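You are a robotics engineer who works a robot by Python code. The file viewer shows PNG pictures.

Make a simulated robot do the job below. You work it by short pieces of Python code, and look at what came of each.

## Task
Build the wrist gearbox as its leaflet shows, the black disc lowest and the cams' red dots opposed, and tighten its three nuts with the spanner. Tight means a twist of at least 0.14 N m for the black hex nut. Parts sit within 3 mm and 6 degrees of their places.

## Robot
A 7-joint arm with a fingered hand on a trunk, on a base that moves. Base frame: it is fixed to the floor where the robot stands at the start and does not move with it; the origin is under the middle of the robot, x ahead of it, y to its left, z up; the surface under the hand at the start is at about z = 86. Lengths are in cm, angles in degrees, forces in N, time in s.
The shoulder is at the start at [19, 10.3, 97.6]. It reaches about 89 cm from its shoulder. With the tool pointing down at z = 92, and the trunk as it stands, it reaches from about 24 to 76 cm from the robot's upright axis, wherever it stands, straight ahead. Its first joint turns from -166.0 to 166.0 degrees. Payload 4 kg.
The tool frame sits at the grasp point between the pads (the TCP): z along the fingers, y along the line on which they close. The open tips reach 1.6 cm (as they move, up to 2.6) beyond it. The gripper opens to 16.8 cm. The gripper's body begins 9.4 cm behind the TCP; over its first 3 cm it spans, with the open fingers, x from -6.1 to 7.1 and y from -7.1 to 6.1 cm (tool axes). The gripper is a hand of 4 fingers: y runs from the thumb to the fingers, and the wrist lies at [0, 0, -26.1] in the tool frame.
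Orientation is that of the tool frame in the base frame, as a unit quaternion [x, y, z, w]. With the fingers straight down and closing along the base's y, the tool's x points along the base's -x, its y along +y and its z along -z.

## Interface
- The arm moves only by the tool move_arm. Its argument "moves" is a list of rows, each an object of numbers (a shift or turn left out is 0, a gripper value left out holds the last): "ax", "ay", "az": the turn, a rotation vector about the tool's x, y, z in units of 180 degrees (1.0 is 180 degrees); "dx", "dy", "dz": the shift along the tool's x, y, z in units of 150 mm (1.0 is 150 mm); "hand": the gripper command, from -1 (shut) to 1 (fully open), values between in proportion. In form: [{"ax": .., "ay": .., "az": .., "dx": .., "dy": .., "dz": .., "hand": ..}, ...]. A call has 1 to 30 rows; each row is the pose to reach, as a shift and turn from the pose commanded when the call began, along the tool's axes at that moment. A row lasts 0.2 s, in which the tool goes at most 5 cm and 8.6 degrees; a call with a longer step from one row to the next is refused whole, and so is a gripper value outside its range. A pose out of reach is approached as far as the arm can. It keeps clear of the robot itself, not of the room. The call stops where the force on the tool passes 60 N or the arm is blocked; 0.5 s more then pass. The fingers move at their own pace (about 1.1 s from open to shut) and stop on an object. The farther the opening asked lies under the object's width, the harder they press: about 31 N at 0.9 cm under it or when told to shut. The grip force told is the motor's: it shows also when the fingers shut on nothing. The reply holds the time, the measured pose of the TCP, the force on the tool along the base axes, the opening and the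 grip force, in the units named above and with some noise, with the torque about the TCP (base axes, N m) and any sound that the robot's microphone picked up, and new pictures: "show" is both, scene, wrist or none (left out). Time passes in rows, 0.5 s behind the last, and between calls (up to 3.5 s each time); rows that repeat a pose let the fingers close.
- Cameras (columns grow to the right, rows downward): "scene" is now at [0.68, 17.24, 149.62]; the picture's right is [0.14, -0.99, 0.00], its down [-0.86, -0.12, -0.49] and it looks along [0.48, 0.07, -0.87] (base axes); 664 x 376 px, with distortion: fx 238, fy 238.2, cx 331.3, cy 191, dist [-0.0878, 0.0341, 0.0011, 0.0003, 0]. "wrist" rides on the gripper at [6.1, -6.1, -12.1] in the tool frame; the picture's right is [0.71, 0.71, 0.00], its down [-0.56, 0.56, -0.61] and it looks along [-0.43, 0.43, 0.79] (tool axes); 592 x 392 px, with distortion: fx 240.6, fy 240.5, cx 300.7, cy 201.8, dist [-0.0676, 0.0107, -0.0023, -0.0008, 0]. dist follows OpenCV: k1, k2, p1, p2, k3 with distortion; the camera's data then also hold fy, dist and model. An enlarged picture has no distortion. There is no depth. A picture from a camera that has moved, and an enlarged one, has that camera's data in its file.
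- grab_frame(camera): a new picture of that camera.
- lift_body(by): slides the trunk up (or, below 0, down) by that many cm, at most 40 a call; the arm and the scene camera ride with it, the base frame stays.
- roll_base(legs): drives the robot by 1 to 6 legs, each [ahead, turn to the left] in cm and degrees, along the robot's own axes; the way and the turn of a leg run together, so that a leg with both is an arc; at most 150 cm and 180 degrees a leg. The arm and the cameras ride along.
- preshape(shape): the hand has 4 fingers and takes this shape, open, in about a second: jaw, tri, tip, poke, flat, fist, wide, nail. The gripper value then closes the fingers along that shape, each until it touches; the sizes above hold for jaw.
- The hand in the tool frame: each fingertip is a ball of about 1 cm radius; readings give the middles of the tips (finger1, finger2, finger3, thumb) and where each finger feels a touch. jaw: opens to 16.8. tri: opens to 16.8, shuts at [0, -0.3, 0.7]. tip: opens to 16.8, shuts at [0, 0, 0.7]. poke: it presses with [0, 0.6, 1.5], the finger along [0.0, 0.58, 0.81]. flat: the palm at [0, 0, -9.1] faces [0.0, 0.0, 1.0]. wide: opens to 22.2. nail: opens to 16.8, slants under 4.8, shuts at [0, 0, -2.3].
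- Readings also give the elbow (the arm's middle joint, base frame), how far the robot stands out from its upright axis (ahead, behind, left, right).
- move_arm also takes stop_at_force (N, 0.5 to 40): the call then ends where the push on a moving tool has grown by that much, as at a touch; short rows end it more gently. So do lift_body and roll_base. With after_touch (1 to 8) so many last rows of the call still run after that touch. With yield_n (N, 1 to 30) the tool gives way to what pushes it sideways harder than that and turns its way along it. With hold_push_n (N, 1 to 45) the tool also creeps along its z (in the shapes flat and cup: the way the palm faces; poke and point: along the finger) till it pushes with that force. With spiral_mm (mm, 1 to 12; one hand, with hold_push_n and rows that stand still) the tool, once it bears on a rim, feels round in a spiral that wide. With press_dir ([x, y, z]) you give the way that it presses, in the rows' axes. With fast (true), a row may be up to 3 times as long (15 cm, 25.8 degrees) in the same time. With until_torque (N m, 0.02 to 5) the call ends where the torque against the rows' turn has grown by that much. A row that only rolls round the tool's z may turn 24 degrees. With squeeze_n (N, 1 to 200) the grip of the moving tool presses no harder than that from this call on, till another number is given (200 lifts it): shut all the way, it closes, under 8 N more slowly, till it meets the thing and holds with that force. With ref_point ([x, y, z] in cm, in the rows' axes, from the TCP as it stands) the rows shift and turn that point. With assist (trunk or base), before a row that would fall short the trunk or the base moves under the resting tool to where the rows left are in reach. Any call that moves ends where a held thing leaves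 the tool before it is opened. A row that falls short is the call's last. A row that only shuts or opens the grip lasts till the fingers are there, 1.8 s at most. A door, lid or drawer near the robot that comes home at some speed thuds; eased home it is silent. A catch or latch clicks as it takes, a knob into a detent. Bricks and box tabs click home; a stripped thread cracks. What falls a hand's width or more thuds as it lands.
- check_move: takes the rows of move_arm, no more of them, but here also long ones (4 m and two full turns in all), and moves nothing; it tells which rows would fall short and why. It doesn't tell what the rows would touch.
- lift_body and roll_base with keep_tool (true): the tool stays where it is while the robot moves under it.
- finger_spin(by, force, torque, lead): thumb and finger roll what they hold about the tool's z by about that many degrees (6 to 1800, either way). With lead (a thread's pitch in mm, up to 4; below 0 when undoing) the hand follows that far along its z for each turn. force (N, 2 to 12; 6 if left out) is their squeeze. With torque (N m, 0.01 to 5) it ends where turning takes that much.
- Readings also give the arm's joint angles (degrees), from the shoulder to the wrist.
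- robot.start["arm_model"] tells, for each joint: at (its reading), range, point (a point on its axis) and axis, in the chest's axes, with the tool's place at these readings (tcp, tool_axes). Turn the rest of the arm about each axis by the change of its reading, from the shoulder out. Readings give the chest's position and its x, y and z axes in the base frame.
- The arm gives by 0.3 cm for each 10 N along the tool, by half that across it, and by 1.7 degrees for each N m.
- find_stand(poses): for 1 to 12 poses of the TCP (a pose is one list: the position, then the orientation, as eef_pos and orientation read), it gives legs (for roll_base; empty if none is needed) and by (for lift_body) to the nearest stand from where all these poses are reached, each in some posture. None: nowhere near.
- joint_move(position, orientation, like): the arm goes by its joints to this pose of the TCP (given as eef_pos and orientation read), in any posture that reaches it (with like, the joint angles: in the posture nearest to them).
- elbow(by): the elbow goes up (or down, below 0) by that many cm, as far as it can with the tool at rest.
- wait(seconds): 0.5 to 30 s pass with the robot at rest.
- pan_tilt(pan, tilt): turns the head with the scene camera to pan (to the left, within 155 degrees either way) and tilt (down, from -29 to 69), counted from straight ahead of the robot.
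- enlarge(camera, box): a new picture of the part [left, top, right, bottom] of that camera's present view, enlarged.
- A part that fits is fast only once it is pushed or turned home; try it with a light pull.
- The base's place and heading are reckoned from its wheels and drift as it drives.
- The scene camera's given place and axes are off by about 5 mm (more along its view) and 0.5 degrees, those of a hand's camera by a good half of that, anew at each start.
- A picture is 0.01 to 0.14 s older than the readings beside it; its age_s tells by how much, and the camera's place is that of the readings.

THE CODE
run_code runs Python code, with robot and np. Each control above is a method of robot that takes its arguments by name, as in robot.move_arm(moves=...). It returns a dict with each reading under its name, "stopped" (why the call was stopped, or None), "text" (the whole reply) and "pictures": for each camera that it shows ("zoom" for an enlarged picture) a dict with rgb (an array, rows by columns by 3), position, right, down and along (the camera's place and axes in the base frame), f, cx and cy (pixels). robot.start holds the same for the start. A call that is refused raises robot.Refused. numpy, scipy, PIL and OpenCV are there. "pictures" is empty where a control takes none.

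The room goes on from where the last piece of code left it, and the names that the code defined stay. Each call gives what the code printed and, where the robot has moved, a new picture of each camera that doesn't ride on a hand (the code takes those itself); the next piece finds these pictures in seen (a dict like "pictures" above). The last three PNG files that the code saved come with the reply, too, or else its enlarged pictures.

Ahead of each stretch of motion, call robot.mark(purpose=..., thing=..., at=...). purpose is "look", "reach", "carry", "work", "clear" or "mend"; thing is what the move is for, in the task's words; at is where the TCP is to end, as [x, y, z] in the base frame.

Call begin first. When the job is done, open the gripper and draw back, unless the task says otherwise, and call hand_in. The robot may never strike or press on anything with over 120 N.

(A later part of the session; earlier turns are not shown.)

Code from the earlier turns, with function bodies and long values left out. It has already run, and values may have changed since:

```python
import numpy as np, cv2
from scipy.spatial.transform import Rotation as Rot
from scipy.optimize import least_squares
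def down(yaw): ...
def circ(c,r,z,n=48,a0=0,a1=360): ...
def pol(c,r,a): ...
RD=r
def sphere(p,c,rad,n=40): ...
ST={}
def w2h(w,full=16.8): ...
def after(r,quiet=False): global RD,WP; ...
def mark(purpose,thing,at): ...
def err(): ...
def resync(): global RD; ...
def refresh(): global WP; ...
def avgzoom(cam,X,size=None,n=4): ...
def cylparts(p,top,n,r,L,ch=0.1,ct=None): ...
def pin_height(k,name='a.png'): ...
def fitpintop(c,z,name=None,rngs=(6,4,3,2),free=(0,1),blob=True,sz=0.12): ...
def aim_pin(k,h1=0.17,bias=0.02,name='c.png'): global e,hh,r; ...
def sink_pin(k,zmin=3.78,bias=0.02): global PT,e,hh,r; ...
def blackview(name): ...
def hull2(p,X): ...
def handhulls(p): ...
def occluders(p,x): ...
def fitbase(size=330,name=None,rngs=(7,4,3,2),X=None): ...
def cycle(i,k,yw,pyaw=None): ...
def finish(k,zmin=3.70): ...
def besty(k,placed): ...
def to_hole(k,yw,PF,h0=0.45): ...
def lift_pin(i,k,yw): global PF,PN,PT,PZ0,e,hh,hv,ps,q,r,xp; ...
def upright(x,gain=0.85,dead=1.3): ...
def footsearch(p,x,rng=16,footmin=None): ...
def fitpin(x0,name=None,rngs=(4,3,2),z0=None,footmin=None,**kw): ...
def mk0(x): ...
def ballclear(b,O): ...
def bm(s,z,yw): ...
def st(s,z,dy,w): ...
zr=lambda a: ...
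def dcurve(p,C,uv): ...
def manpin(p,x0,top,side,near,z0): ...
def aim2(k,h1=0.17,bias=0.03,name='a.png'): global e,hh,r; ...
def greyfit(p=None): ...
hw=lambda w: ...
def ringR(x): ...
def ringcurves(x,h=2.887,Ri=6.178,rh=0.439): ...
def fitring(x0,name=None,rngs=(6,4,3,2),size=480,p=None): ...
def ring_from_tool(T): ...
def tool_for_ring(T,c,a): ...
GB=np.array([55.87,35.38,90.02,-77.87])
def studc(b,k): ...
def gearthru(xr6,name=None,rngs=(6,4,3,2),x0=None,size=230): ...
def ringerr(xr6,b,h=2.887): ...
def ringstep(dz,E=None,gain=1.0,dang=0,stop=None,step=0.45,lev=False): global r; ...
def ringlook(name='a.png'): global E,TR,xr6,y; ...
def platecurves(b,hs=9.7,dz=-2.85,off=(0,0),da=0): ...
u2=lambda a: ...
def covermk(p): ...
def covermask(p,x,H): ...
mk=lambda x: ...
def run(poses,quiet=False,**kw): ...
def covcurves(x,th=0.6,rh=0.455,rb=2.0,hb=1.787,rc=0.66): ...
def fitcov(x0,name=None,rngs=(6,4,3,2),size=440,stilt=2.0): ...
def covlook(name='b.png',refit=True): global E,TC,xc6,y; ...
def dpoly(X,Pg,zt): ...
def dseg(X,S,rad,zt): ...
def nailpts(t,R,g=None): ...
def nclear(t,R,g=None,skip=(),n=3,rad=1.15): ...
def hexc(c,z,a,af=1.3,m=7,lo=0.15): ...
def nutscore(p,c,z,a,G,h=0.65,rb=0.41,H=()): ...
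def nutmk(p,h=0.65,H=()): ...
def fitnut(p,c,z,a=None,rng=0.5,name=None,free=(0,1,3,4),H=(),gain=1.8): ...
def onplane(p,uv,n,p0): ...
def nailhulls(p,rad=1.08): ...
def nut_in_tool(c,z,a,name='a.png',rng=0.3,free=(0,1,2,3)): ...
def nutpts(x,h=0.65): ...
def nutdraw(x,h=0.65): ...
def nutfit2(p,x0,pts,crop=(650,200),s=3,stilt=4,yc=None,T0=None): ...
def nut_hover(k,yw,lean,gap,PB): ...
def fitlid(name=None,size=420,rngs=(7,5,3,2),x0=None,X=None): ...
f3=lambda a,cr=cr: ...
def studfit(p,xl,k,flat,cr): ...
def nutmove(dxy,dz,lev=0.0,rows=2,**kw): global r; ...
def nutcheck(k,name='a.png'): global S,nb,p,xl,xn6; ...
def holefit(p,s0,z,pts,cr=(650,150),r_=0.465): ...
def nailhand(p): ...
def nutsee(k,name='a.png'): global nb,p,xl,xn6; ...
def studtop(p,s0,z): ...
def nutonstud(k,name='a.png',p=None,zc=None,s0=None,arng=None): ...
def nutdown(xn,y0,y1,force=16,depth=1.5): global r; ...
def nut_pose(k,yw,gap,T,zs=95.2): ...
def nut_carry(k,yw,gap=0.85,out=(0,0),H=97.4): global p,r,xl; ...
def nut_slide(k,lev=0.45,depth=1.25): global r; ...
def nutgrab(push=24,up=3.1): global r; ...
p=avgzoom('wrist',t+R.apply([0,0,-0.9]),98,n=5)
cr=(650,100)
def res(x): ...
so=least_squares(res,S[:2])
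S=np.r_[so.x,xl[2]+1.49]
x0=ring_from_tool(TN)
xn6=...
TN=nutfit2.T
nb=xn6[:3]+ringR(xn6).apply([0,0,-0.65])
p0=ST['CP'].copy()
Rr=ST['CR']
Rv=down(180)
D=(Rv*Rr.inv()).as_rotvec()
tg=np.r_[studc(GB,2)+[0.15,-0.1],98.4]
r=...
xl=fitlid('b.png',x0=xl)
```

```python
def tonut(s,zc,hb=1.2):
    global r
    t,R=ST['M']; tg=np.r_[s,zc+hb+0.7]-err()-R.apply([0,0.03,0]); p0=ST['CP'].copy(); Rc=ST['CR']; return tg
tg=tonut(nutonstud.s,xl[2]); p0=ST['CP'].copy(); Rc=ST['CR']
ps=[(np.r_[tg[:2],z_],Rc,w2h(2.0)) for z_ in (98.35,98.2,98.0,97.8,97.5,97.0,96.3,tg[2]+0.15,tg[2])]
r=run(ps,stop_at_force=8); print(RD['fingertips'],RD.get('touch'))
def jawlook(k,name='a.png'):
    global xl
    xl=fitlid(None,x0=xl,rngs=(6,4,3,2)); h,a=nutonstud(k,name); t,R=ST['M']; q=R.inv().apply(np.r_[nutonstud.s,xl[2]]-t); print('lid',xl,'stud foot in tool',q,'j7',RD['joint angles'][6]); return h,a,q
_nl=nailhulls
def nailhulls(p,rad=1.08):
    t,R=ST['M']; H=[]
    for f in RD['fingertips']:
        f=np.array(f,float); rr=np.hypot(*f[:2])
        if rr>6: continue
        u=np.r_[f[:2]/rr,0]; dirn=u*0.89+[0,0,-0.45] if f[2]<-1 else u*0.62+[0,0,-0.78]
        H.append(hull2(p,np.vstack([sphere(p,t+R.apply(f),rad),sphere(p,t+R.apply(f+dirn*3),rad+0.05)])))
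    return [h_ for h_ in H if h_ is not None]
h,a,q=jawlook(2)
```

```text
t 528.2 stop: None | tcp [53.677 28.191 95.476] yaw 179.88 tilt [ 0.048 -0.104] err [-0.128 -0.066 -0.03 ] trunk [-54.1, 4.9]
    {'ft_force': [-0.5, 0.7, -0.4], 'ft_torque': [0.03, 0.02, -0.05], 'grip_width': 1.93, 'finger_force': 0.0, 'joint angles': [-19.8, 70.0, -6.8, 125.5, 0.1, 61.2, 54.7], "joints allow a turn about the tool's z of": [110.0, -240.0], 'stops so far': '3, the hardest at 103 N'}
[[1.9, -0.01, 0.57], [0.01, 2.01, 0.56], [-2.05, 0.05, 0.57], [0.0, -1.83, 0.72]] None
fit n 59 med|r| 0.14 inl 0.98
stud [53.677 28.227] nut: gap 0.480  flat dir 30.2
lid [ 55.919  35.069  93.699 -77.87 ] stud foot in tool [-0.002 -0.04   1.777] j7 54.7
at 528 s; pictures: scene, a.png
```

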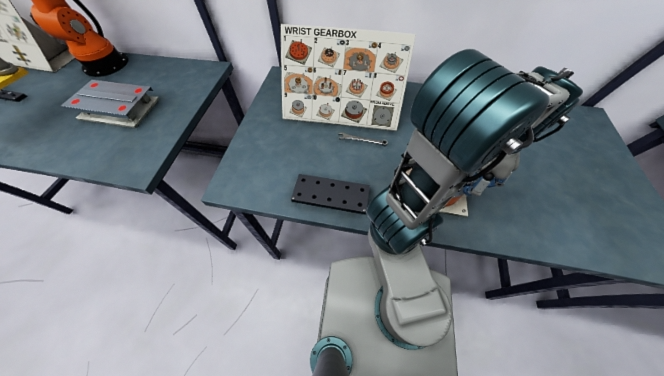

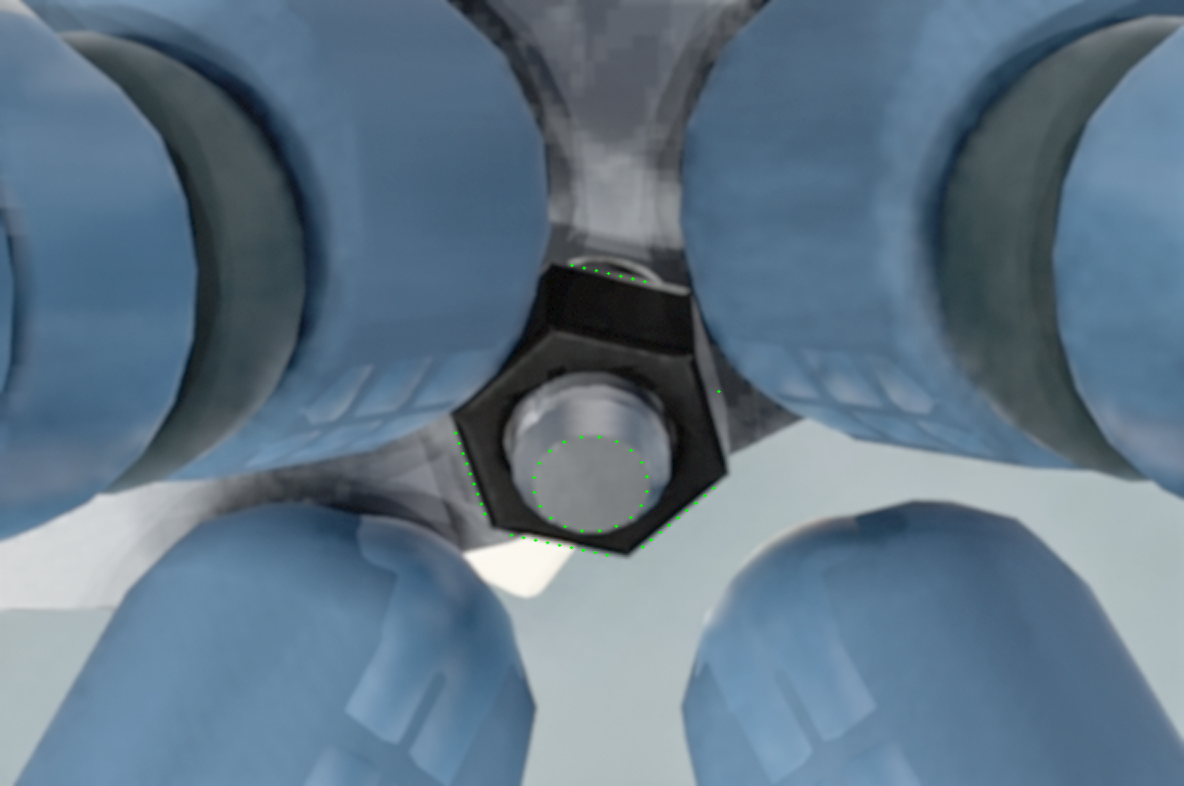

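```python
def rollrows(a0,a1,hand=None,step=23.5):
    "angles from a0 to a1 about the tool's z, eased at both ends"
    L=abs(a1-a0); s=np.sign(a1-a0)
    if L<1e-6: return []
    n=int(np.ceil(L/step+0.9)); w=np.ones(n); w[0]=0.55; w[-1]=0.55
    return [a0+s*L*f for f in np.cumsum(w)/w.sum()]
def spin(seq,**kw):
    "seq: list of ('h',opening) or ('r',angle from the call's start)"
    global r
    rows=[]; a=0.0; hd=None
    for kind,val in seq:
        if kind=='h': hd=w2h(val); rows.append(dict(az=a/180,hand=hd))
        else:
            for b in rollrows(a,val): rows.append(dict(az=b/180))
            a=val
    assert len(rows)<=30,len(rows)
    r=robot.move_arm(moves=rows,**kw); ST['CR']=ST['CR']*Rot.from_euler('z',a,degrees=True)
    if hd is not None: ST['hand']=hd
    after(r)
    if r['stopped']: resync()
    return r
mark('work','black hex nut',ST['CP'])
spin([('h',0.6),('r',108)],squeeze_n=4); print(RD['fingertips'],RD.get('touch'))
h,a,q=jawlook(2)
```

```text
t 530.1 stop: None | tcp [53.559 28.343 95.498] yaw 71.85 tilt [-0.165  0.127] err [-0.247  0.087 -0.008] trunk [-54.1, 4.9]
    {'ft_force': [0.3, 0.1, -1.1], 'ft_torque': [0.02, -0.01, 0.0], 'grip_width': 1.27, 'finger_force': 3.1, 'touch': [[0.72, -0.09, 0.65], [-0.24, 0.65, 0.62], [-0.83, 0.16, 0.59], [0.1, -0.71, 0.65]], 'joint angles': [-24.7, 75.5, -3.8, 122.3, 0.0, 61.6, 162.3], "joints allow a turn about the tool's z of": [10.0, -360.0], 'stops so far': '3, the hardest at 103 N'}
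[[1.39, -0.01, 0.6], [0.04, 1.53, 0.57], [-1.44, -0.05, 0.69], [-0.05, -1.59, 0.62]] [[0.72, -0.09, 0.65], [-0.24, 0.65, 0.62], [-0.83, 0.16, 0.59], [0.1, -0.71, 0.65]]
fit n 90 med|r| 0.51 inl 0.63
stud [53.469 28.123] nut: gap 0.728  flat dir 11.8
lid [ 55.574  34.904  93.749 -77.87 ] stud foot in tool [0.239 0.01  1.749] j7 162.3
at 530 s; pictures: scene, a.png
```

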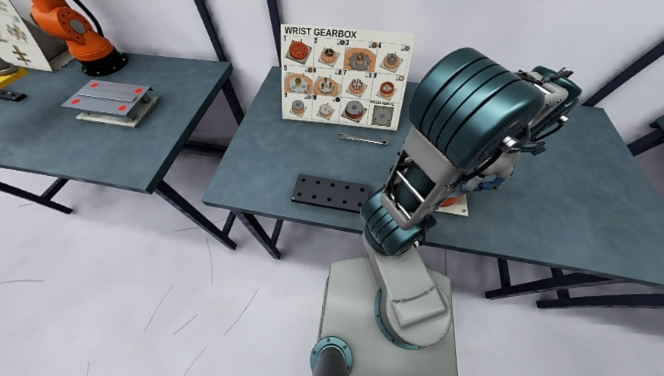

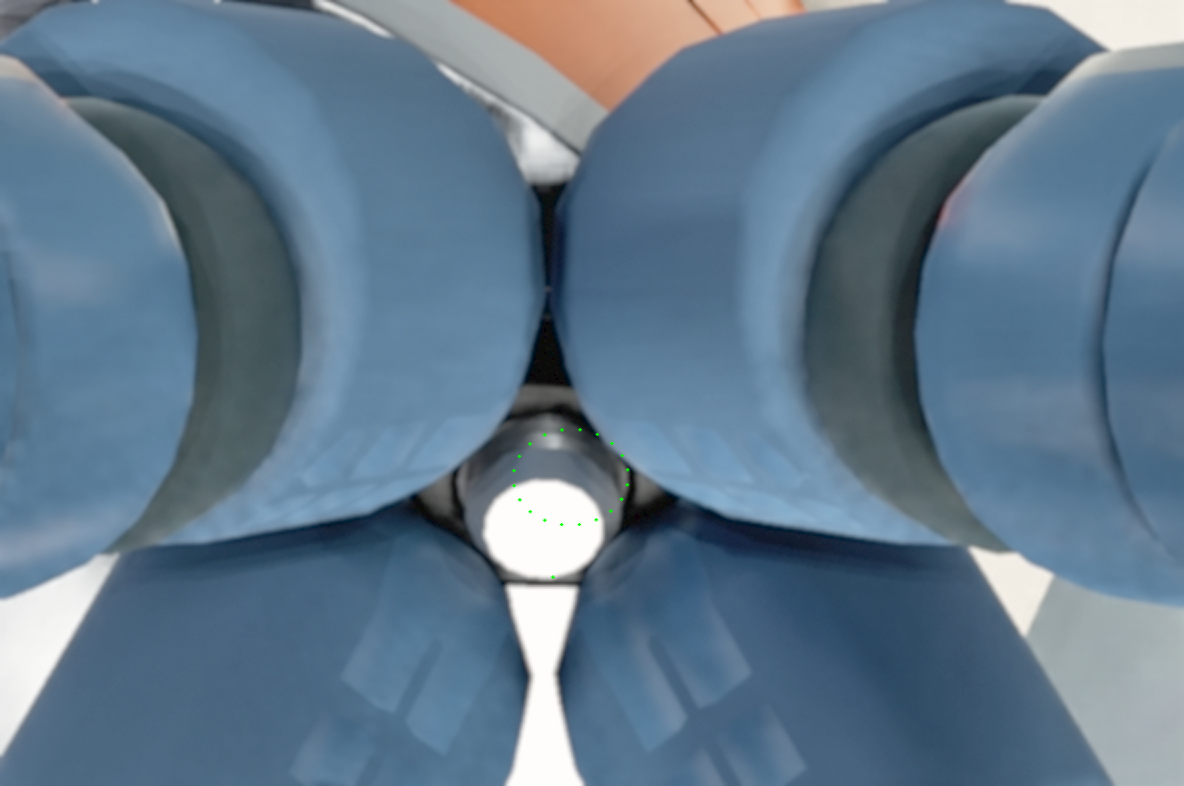

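```python
def jawlook(k,name='a.png',zc=93.70):
    t,R=ST['M']; s0=(t+R.apply([0,0.03,t[2]-zc]))[:2]; h,a=nutonstud(k,name,zc=zc,s0=s0); q=R.inv().apply(np.r_[nutonstud.s,zc]-t); print('stud foot in tool',q,'off (base)',nutonstud.s-t[:2],'j7',RD['joint angles'][6]); return h,a,q
spin([('h',2.0),('r',-325)]); print(RD['fingertips'],RD.get('touch'))
h,a,q=jawlook(2)
```

```text
t 534.1 stop: None | tcp [53.615 28.292 95.493] yaw 37.07 tilt [-0.263 -0.011] err [-0.19   0.035 -0.013] trunk [-54.1, 4.9]
    {'ft_force': [0.1, -0.9, -0.1], 'ft_torque': [-0.01, -0.02, 0.01], 'grip_width': 2.07, 'finger_force': 0.0, 'joint angles': [1.9, 39.8, -18.1, 135.8, 0.2, 62.5, -154.2], "joints allow a turn about the tool's z of": [330.0, -20.0], 'stops so far': '3, the hardest at 103 N'}
[[1.88, 0.03, 0.64], [0.04, 2.0, 0.68], [-1.93, 0.0, 0.65], [0.04, -1.93, 0.53]] None
stud [53.592 28.587] nut: gap 0.442  flat dir 55.1
stud foot in tool [-0.166  0.245  1.793] off (base) [-0.023  0.295] j7 -154.2
at 534 s; pictures: scene, a.png
```

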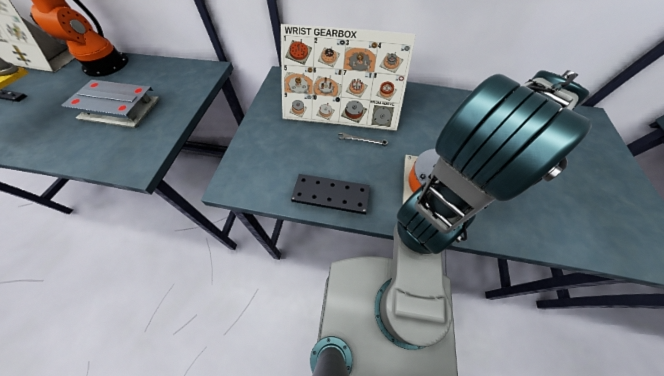

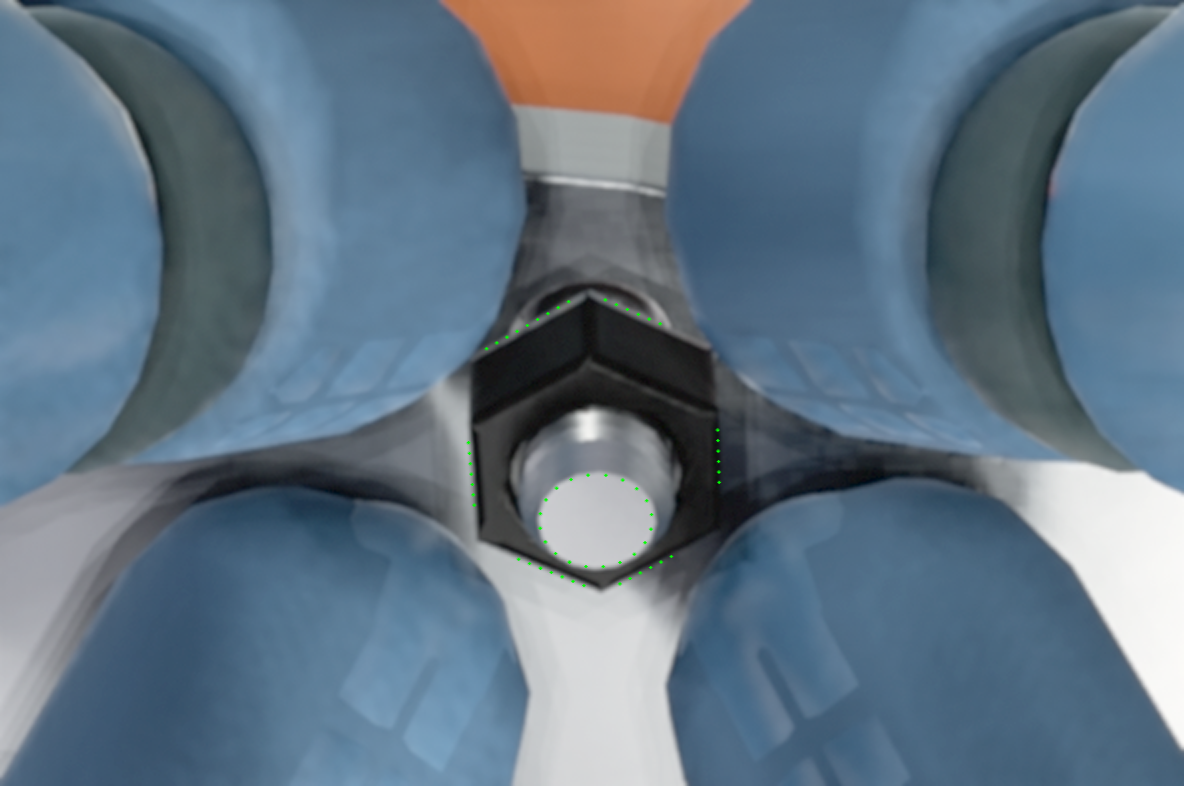

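```python
def jawlook(k,name='a.png',zc=93.70,lid=None):
    global xl
    t,R=ST['M']; s0=(t+R.apply([0,0.03,t[2]-zc]))[:2]; p=avgzoom('wrist',np.r_[s0,zc+0.7],98,n=5); s=studtop(p,s0,zc+1.49)
    xl=fitlid(lid,x0=np.r_[s-pol((0,0),7.2,GB[3]+90+120*k),zc,GB[3]],rngs=(5,3,2)); ok=np.linalg.norm(studc(xl,k)-(p['position'][:2]+(s-p['position'][:2])*(p['position'][2]-xl[2]-1.49)/(p['position'][2]-zc-1.49)))<0.12 and abs(xl[2]-zc)<0.3
    if ok: zc=xl[2]
    h,a=nutonstud(k,name,p=p,zc=zc,s0=s); q=R.inv().apply(np.r_[nutonstud.s,zc]-t); jawlook.off=np.r_[nutonstud.s-t[:2],zc-t[2]]
    print('lid',xl,ok,'stud foot in tool',q,'off (base)',jawlook.off,'j',RD['joint angles']); return h,a,q
h,a,q=jawlook(2,lid='b.png')
```

```text
fit n 35 med|r| 0.27 inl 0.74
stud [53.576 28.572] nut: gap 0.443  flat dir 54.6
lid [ 55.849  35.345  93.72  -77.87 ] True stud foot in tool [-0.145  0.242  1.773] off (base) [-0.039  0.28  -1.773] j [1.9, 39.8, -18.1, 135.8, 0.2, 62.5, -154.2]
at 534 s; pictures: b.png, a.png
```

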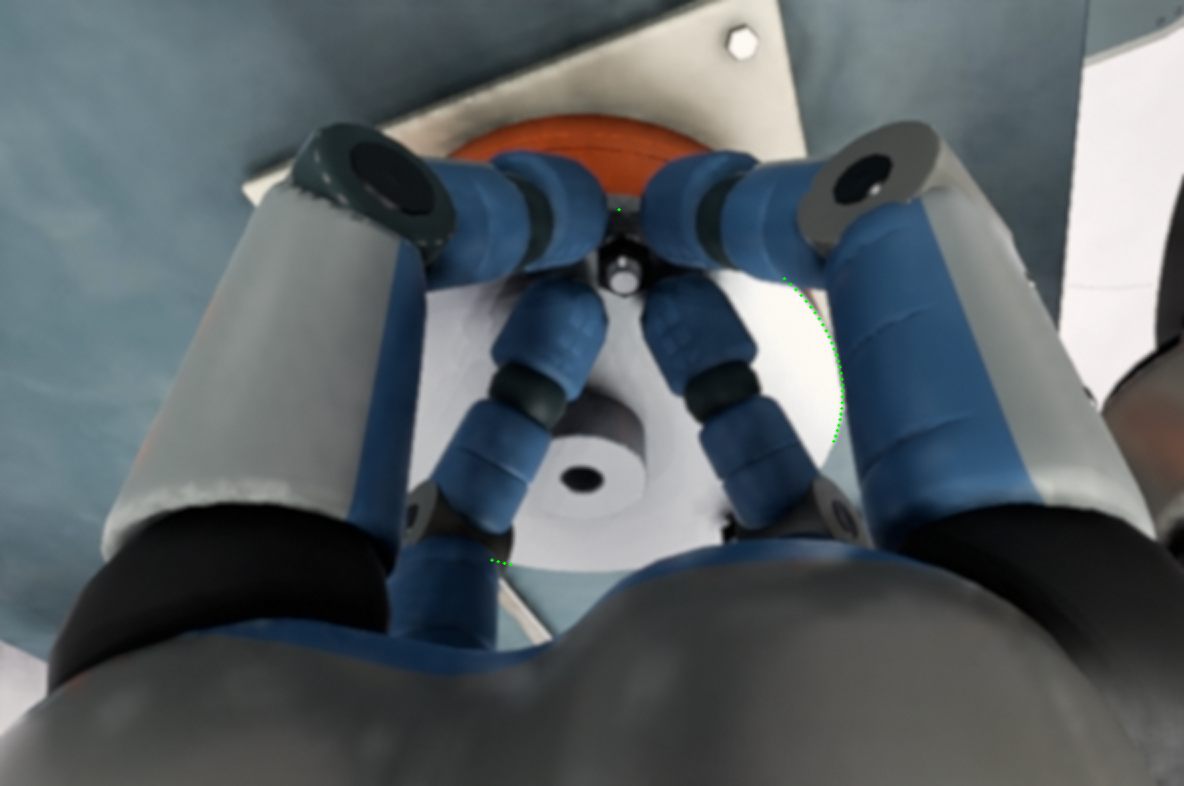

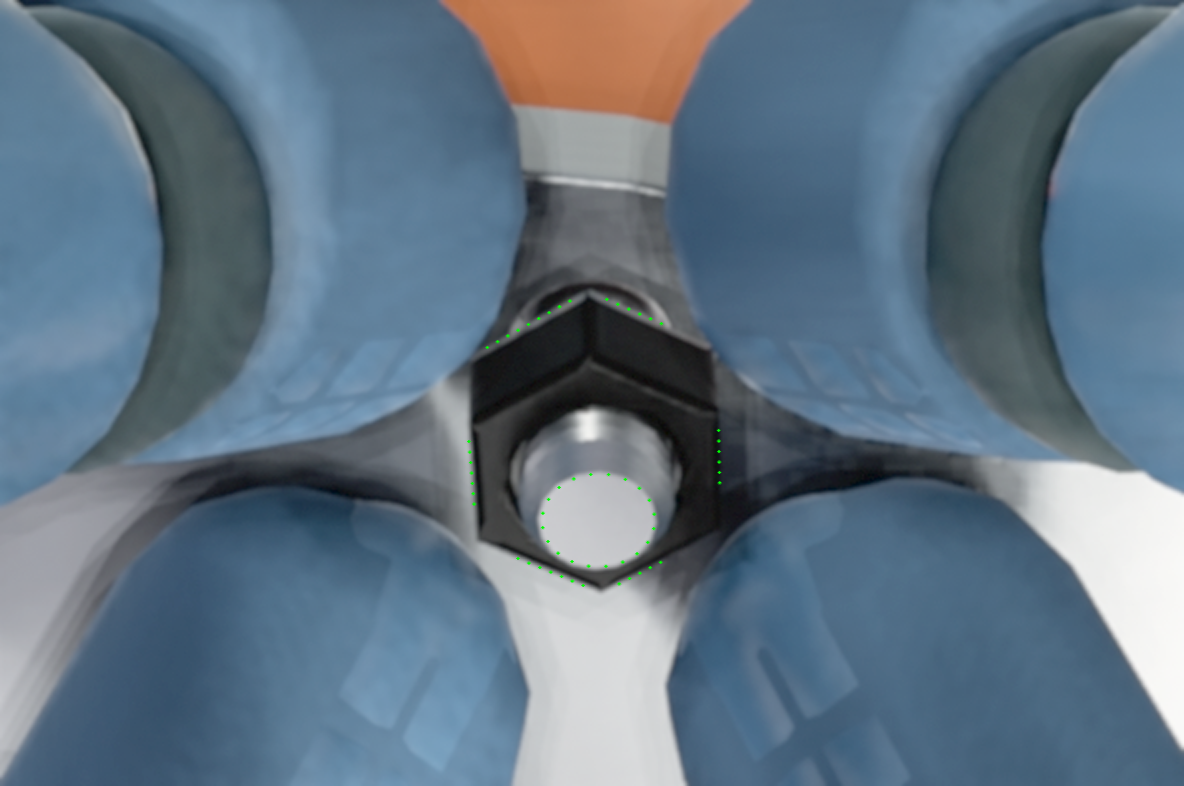

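```python
r=run([(ST['CP']+[0,0.13,0.0],ST['CR'],None)],quiet=True)
for i in range(3):
    spin([('h',0.6),('r',305),('h',2.0),('r',0)],squeeze_n=4)
    if r['stopped']: break
    h,a,q=jawlook(2)
    if np.hypot(*jawlook.off[:2])>0.35: break
```

```text
t 542.1 stop: None | tcp [53.653 28.555 95.535] yaw 37.15 tilt [ 0.12  -0.049] err [-0.152  0.169  0.029] trunk [-54.1, 4.9]
    {'ft_force': [-0.2, 0.0, 0.2], 'ft_torque': [0.04, -0.01, 0.01], 'grip_width': 2.05, 'finger_force': 0.0, 'joint angles': [0.7, 41.4, -17.9, 135.5, 0.0, 62.3, -154.4], "joints allow a turn about the tool's z of": [330.0, -20.0], 'stops so far': '3, the hardest at 103 N'}
fit n 31 med|r| 0.20 inl 0.65
stud [53.537 28.703] nut: gap 0.383  flat dir 57.8
lid [ 55.785  35.493  93.642 -77.87 ] True stud foot in tool [0.006 0.192 1.893] off (base) [-0.117  0.148 -1.893] j [0.7, 41.4, -17.9, 135.5, 0.0, 62.3, -154.4]
t 549.4 stop: None | tcp [53.606 28.396 95.605] yaw 37.35 tilt [0.035 0.03 ] err [-0.199  0.01   0.099] trunk [-54.1, 4.9]
    {'ft_force': [-0.8, 0.1, -0.5], 'ft_torque': [0.06, -0.01, 0.02], 'grip_width': 2.01, 'finger_force': 0.0, 'joint angles': [-0.1, 42.7, -17.6, 135.1, 0.1, 62.4, -155.1], "joints allow a turn about the tool's z of": [330.0, -20.0], 'stops so far': '3, the hardest at 103 N'}
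fit n 30 med|r| 0.17 inl 0.67
stud [53.536 28.563] nut: gap 0.282  flat dir 13.6
lid [ 55.764  35.338  93.729 -77.87 ] True stud foot in tool [-0.044  0.175  1.876] off (base) [-0.07   0.167 -1.876] j [-0.1, 42.7, -17.6, 135.1, 0.1, 62.4, -155.1]
t 556.7 stop: None | tcp [53.6   28.377 95.589] yaw 37.39 tilt [ 0.08 -0.02] err [-0.206 -0.01   0.082] trunk [-54.1, 4.9]
    {'ft_force': [0.3, 0.2, 0.7], 'ft_torque': [0.0, 0.07, 0.02], 'grip_width': 2.05, 'finger_force': 0.1, 'joint angles': [-0.1, 42.8, -17.5, 135.2, 0.1, 62.2, -155.3], "joints allow a turn about the tool's z of": [330.0, -20.0], 'stops so far': '3, the hardest at 103 N'}
fit n 37 med|r| 0.43 inl 0.59
stud [53.56  28.528] nut: gap 0.167  flat dir 22.3
lid [ 55.828  35.299  93.827 -77.87 ] True stud foot in tool [-0.059  0.147  1.762] off (base) [-0.04   0.152 -1.762] j [-0.1, 42.8, -17.5, 135.2, 0.1, 62.2, -155.3]
at 557 s; pictures: scene, a.png
```

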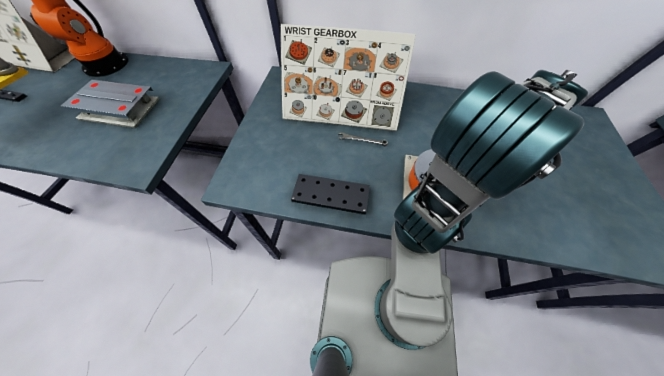

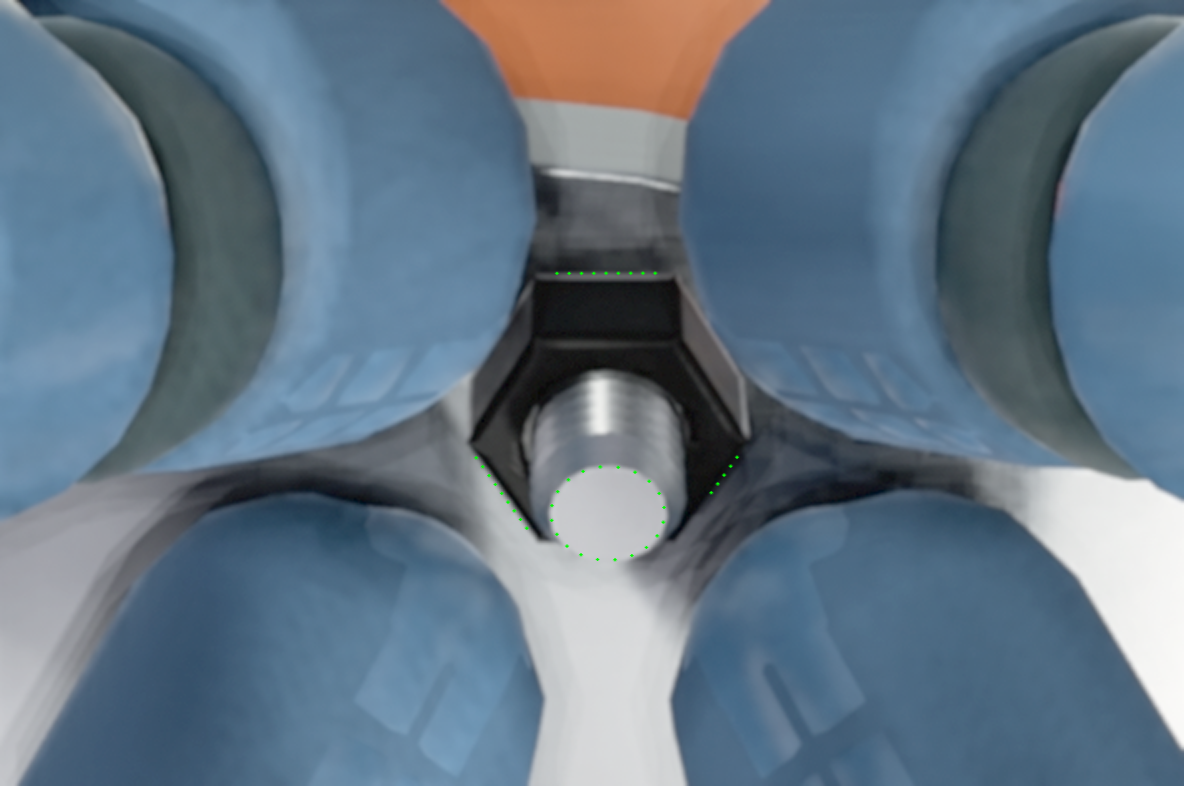

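```python
r=run([(ST['CP']+[-0.03,0.0,-0.1],ST['CR'],None)],quiet=True)
spin([('h',0.6),('r',305),('h',2.0),('r',0)],squeeze_n=4); print(RD.get('touch')); h,a,q=jawlook(2)
```

```text
t 564.5 stop: None | tcp [53.629 28.435 95.346] yaw 37.15 tilt [ 0.004 -0.097] err [-0.147  0.049 -0.061] trunk [-54.1, 4.9]
    {'ft_force': [0.6, -1.0, 0.6], 'ft_torque': [0.01, 0.0, -0.01], 'grip_width': 2.02, 'finger_force': 0.1, 'touch': [None, [-0.2, 1.93, 1.72], [-1.84, -0.07, 1.7], [-0.51, -2.12, 1.81]], 'joint angles': [-0.7, 43.5, -16.9, 135.1, 0.2, 61.8, -155.2], "joints allow a turn about the tool's z of": [330.0, -20.0], 'stops so far': '3, the hardest at 103 N'}
[None, [-0.2, 1.93, 1.72], [-1.84, -0.07, 1.7], [-0.51, -2.12, 1.81]]
fit n 38 med|r| 0.22 inl 0.71
stud [53.53  28.625] nut: gap 0.125  flat dir 49.6
lid [ 55.76   35.489  93.633 -77.87 ] True stud foot in tool [-0.038  0.213  1.712] off (base) [-0.098  0.19  -1.712] j [-0.7, 43.5, -16.9, 135.1, 0.2, 61.8, -155.2]
at 565 s; pictures: scene, a.png
```

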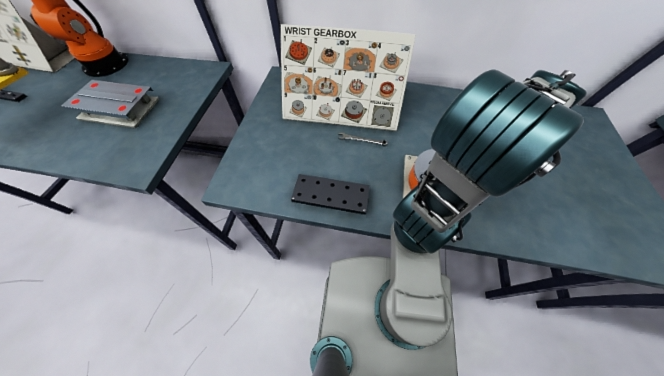

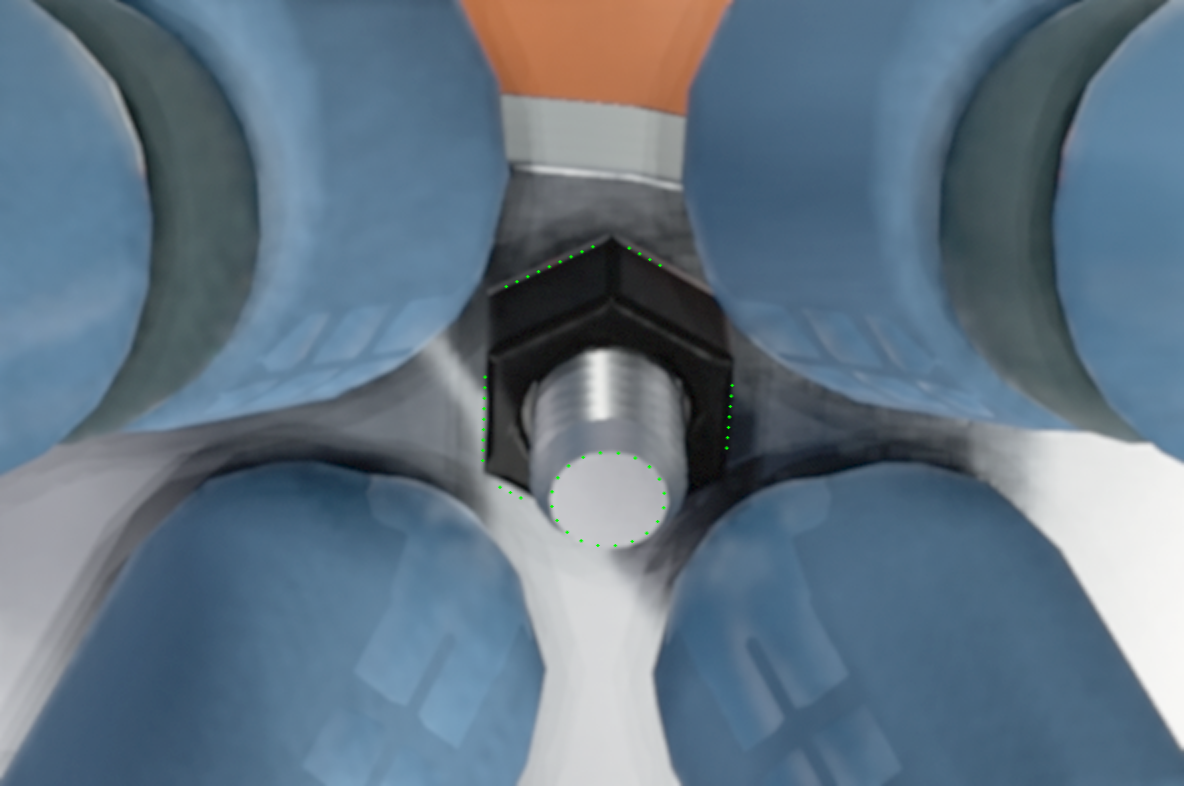

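```python
h,a,q=jawlook(2,'b.png')
mark('work','black hex nut',ST['CP'])
r=spin([('h',0.6),('r',305),('h',2.0)],squeeze_n=4)
h,a,q=jawlook(2,'a.png')
```

```text
fit n 38 med|r| 0.21 inl 0.68
stud [53.53  28.621] nut: gap 0.126  flat dir 49.6
lid [ 55.768  35.484  93.64  -77.87 ] True stud foot in tool [-0.035  0.21   1.705] off (base) [-0.099  0.186 -1.706] j [-0.7, 43.5, -16.9, 135.1, 0.2, 61.8, -155.2]
t 565.7 stop: stopped in row 4: the held thing left the tool; the commanded pose is now the measured one | tcp [53.523 28.58  95.402] yaw 17.93 tilt [ 0.126 -0.053] err [-0.253  0.194 -0.005] trunk [-54.1, 4.9]
    {'ft_force': [-0.9, -1.7, 3.5], 'ft_torque': [-0.05, 0.03, 0.0], 'grip_width': 1.44, 'finger_force': 3.6, 'touch': [[0.65, -0.06, 0.92], None, [-0.68, 0.03, 0.87], [0.07, -0.6, 0.97]], 'joint angles': [-2.4, 46.0, -16.6, 134.7, 0.0, 61.7, -136.7], "joints allow a turn about the tool's z of": [310.0, -40.0], 'stops so far': '3, the hardest at 103 N', 'stopped in row 4': 'the held thing left the tool; the commanded pose is now the measured one'}
   resync cmd [53.448 28.504 95.337] yaw 17.82 tilt [ 0.048 -0.025] meas-cmd [0.075 0.076 0.064]
fit n 17 med|r| 0.00 inl 1.00
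stud [53.515 28.573] nut: gap 0.225  flat dir 32.0
lid [ 86598.598 119621.72  -89945.002    -77.87 ] False stud foot in tool [ 0.013 -0.002  1.702] off (base) [-0.008 -0.007 -1.702] j [-2.4, 46.0, -16.6, 134.7, 0.0, 61.7, -136.7]
at 566 s; pictures: scene, b.png, a.png
```

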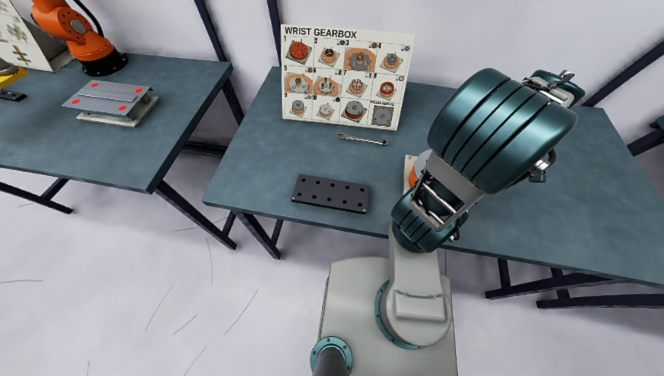

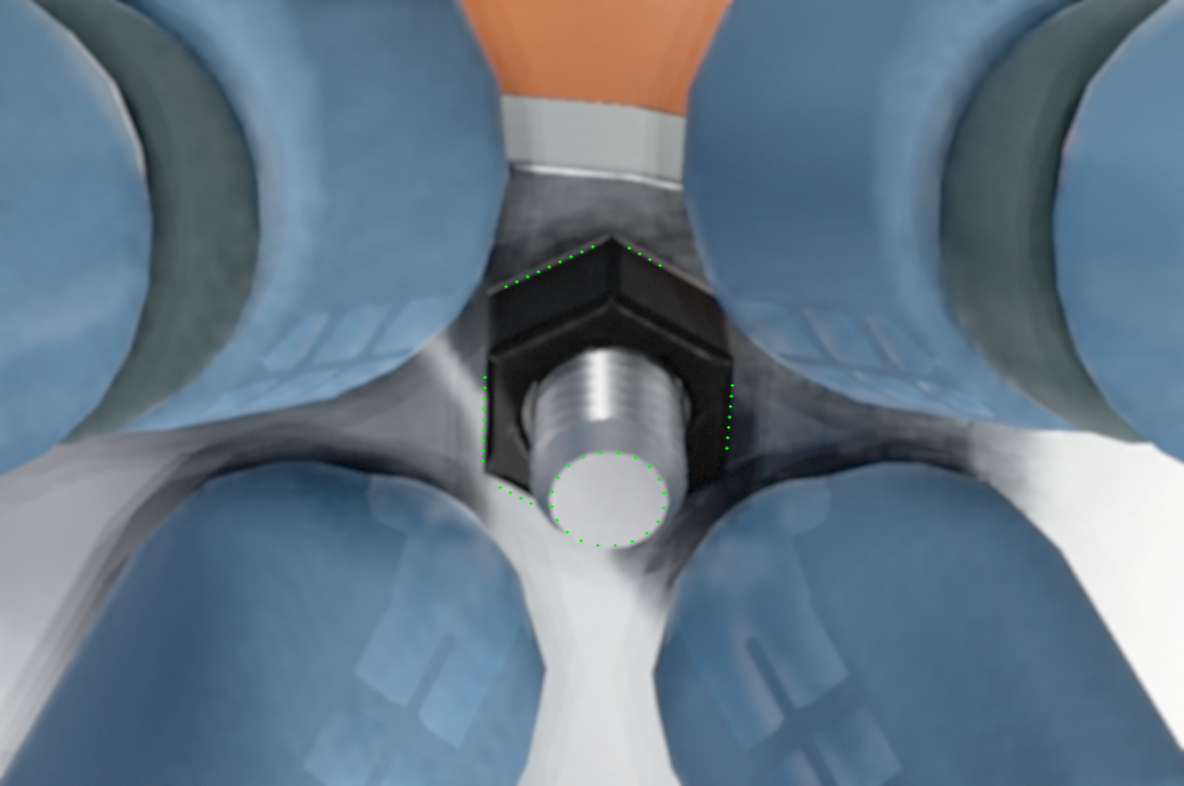

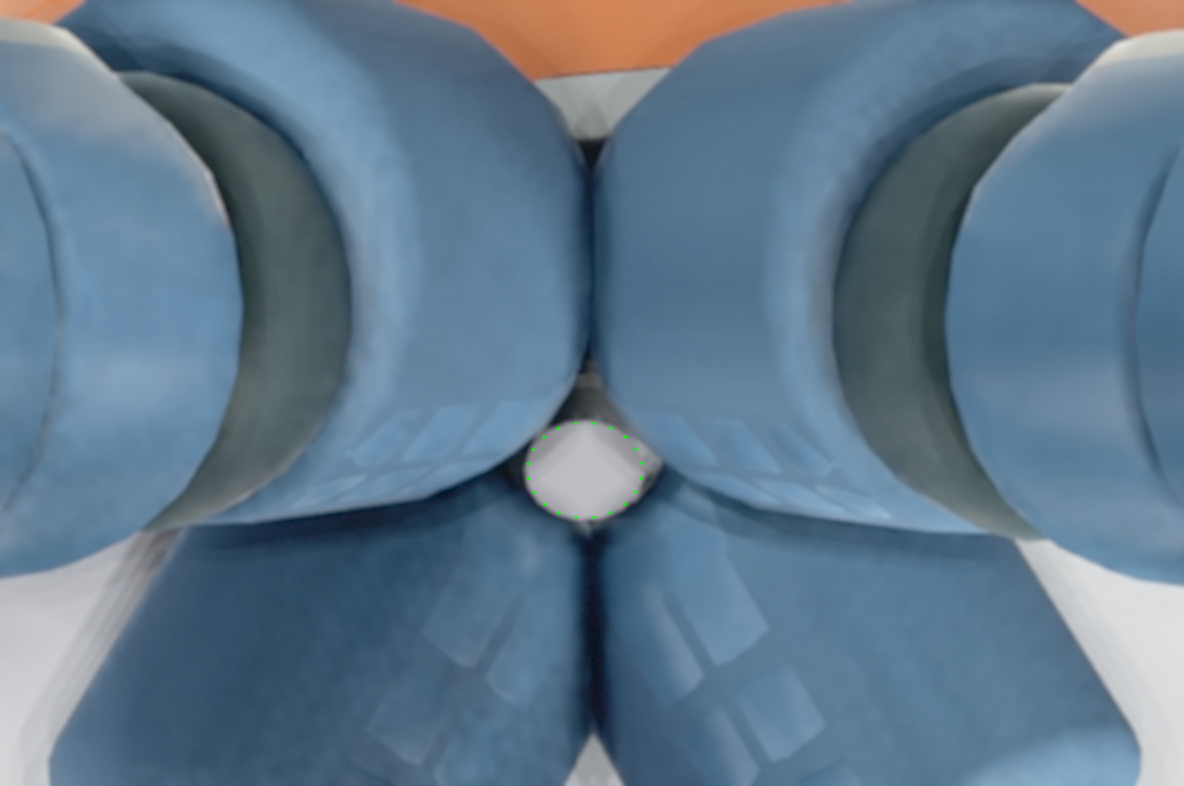

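```python
r=spin([('r',286),('h',2.0)],squeeze_n=4)
h,a,q=jawlook(2,'a.png')
```

```text
t 569.3 stop: None | tcp [53.593 28.631 95.293] yaw 91.83 tilt [-0.074 -0.052] err [ 0.145  0.127 -0.044] trunk [-54.1, 4.9]
    {'ft_force': [-0.2, -1.1, 0.6], 'ft_torque': [0.02, 0.0, 0.01], 'grip_width': 1.95, 'finger_force': 0.0, 'touch': [[0.78, 0.14, 1.02], None, None, None], 'joint angles': [-23.5, 73.8, -4.6, 123.5, 0.2, 61.2, 142.6], "joints allow a turn about the tool's z of": [30.0, -350.0], 'stops so far': '3, the hardest at 103 N'}
fit n 101 med|r| 0.12 inl 0.96
stud [53.439 28.6  ] nut: gap 0.250  flat dir 46.0
lid [ 55.702  35.496  93.621 -77.87 ] True stud foot in tool [0.025 0.153 1.672] off (base) [-0.154 -0.032 -1.672] j [-23.5, 73.8, -4.6, 123.5, 0.2, 61.2, 142.6]
at 569 s; pictures: scene, a.png
```

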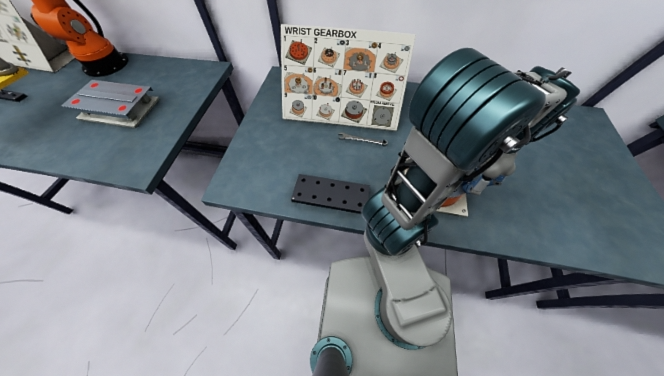

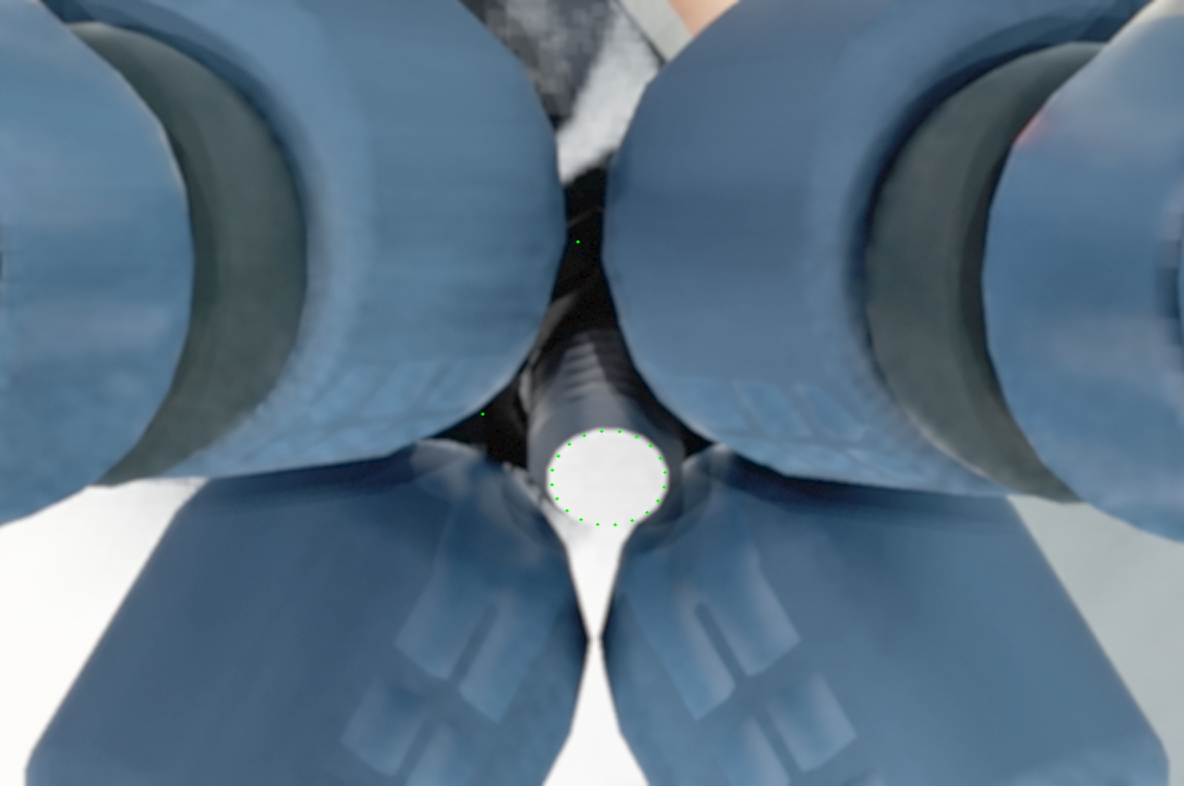

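```python
refresh(); h,a,q=jawlook(2,'a.png'); print(RD['fingertips'])
```

```text
fit n 101 med|r| 0.11 inl 0.95
stud [53.447 28.61 ] nut: gap 0.250  flat dir 48.0
lid [ 55.702  35.498  93.619 -77.87 ] True stud foot in tool [0.015 0.144 1.674] off (base) [-0.146 -0.021 -1.674] j [-23.5, 73.8, -4.6, 123.5, 0.2, 61.2, 142.6]
[[1.54, -0.01, 0.54], [-0.03, 1.36, 0.49], [-1.5, 0.03, 0.52], [-0.01, -1.6, 0.55]]
at 569 s; pictures: a.png
```

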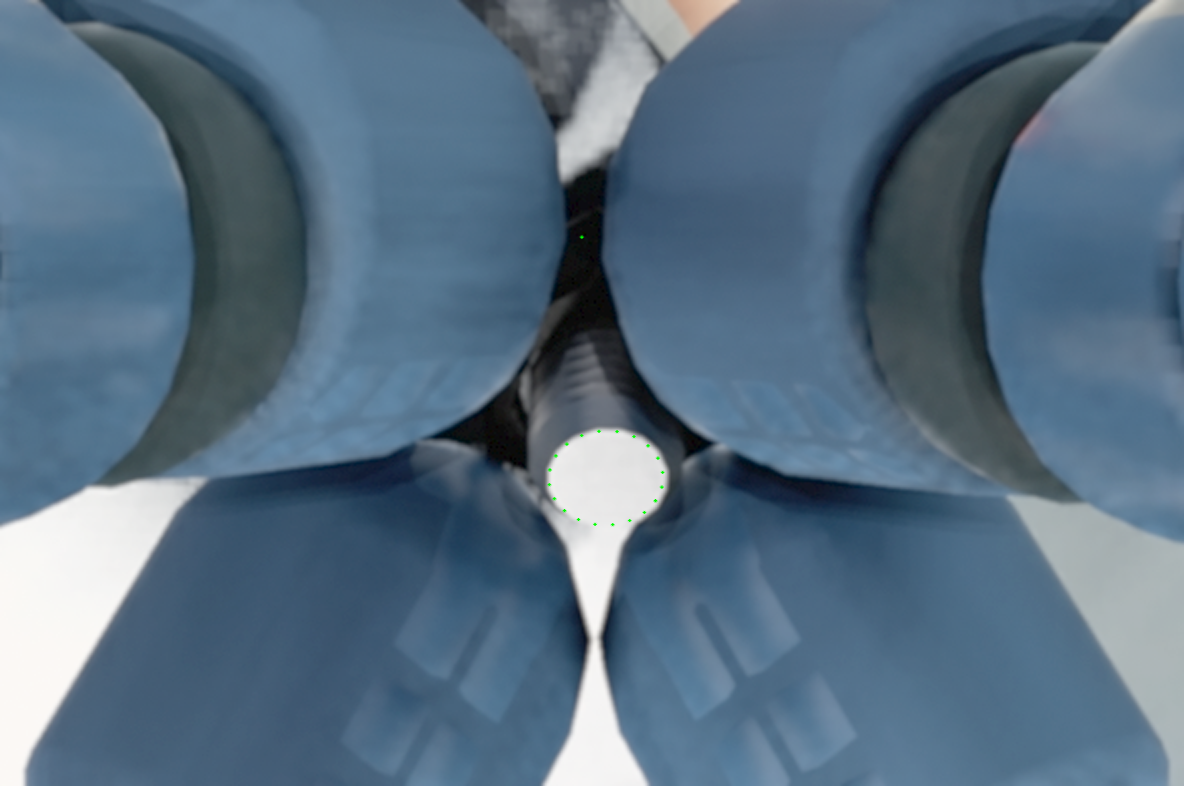

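```python
p1=ST['CP']+[0,0,0.5]
mark('clear','black hex nut',p1)
r=run([(ST['CP']+[0,0,0.25],ST['CR'],w2h(3.4)),(p1,ST['CR'],w2h(3.4))])
h,a,q=jawlook(2,'a.png'); print(RD['fingertips'])
```

```text
t 570.0 stop: None | tcp [53.603 28.518 95.937] yaw 91.99 tilt [-0.088 -0.027] err [0.155 0.014 0.1  ] trunk [-54.1, 4.9]
    {'ft_force': [-0.1, 0.1, 0.1], 'ft_torque': [0.02, -0.03, -0.05], 'grip_width': 3.36, 'finger_force': 0.1, 'joint angles': [-23.4, 73.7, -5.2, 122.9, 0.2, 62.3, 142.5], "joints allow a turn about the tool's z of": [30.0, -350.0], 'stops so far': '3, the hardest at 103 N'}
fit n 110 med|r| 0.12 inl 0.93
stud [53.47  28.459] nut: gap 0.043  flat dir 49.5
lid [ 55.709  35.344  93.686 -77.87 ] True stud foot in tool [0.054 0.131 2.251] off (base) [-0.133 -0.06  -2.25 ] j [-23.4, 73.7, -5.2, 122.9, 0.2, 62.3, 142.5]
[[2.79, -0.06, 0.68], [-0.05, 2.52, 0.58], [-2.49, -0.02, 0.63], [0.04, -2.65, 0.78]]
at 570 s; pictures: scene, a.png
```

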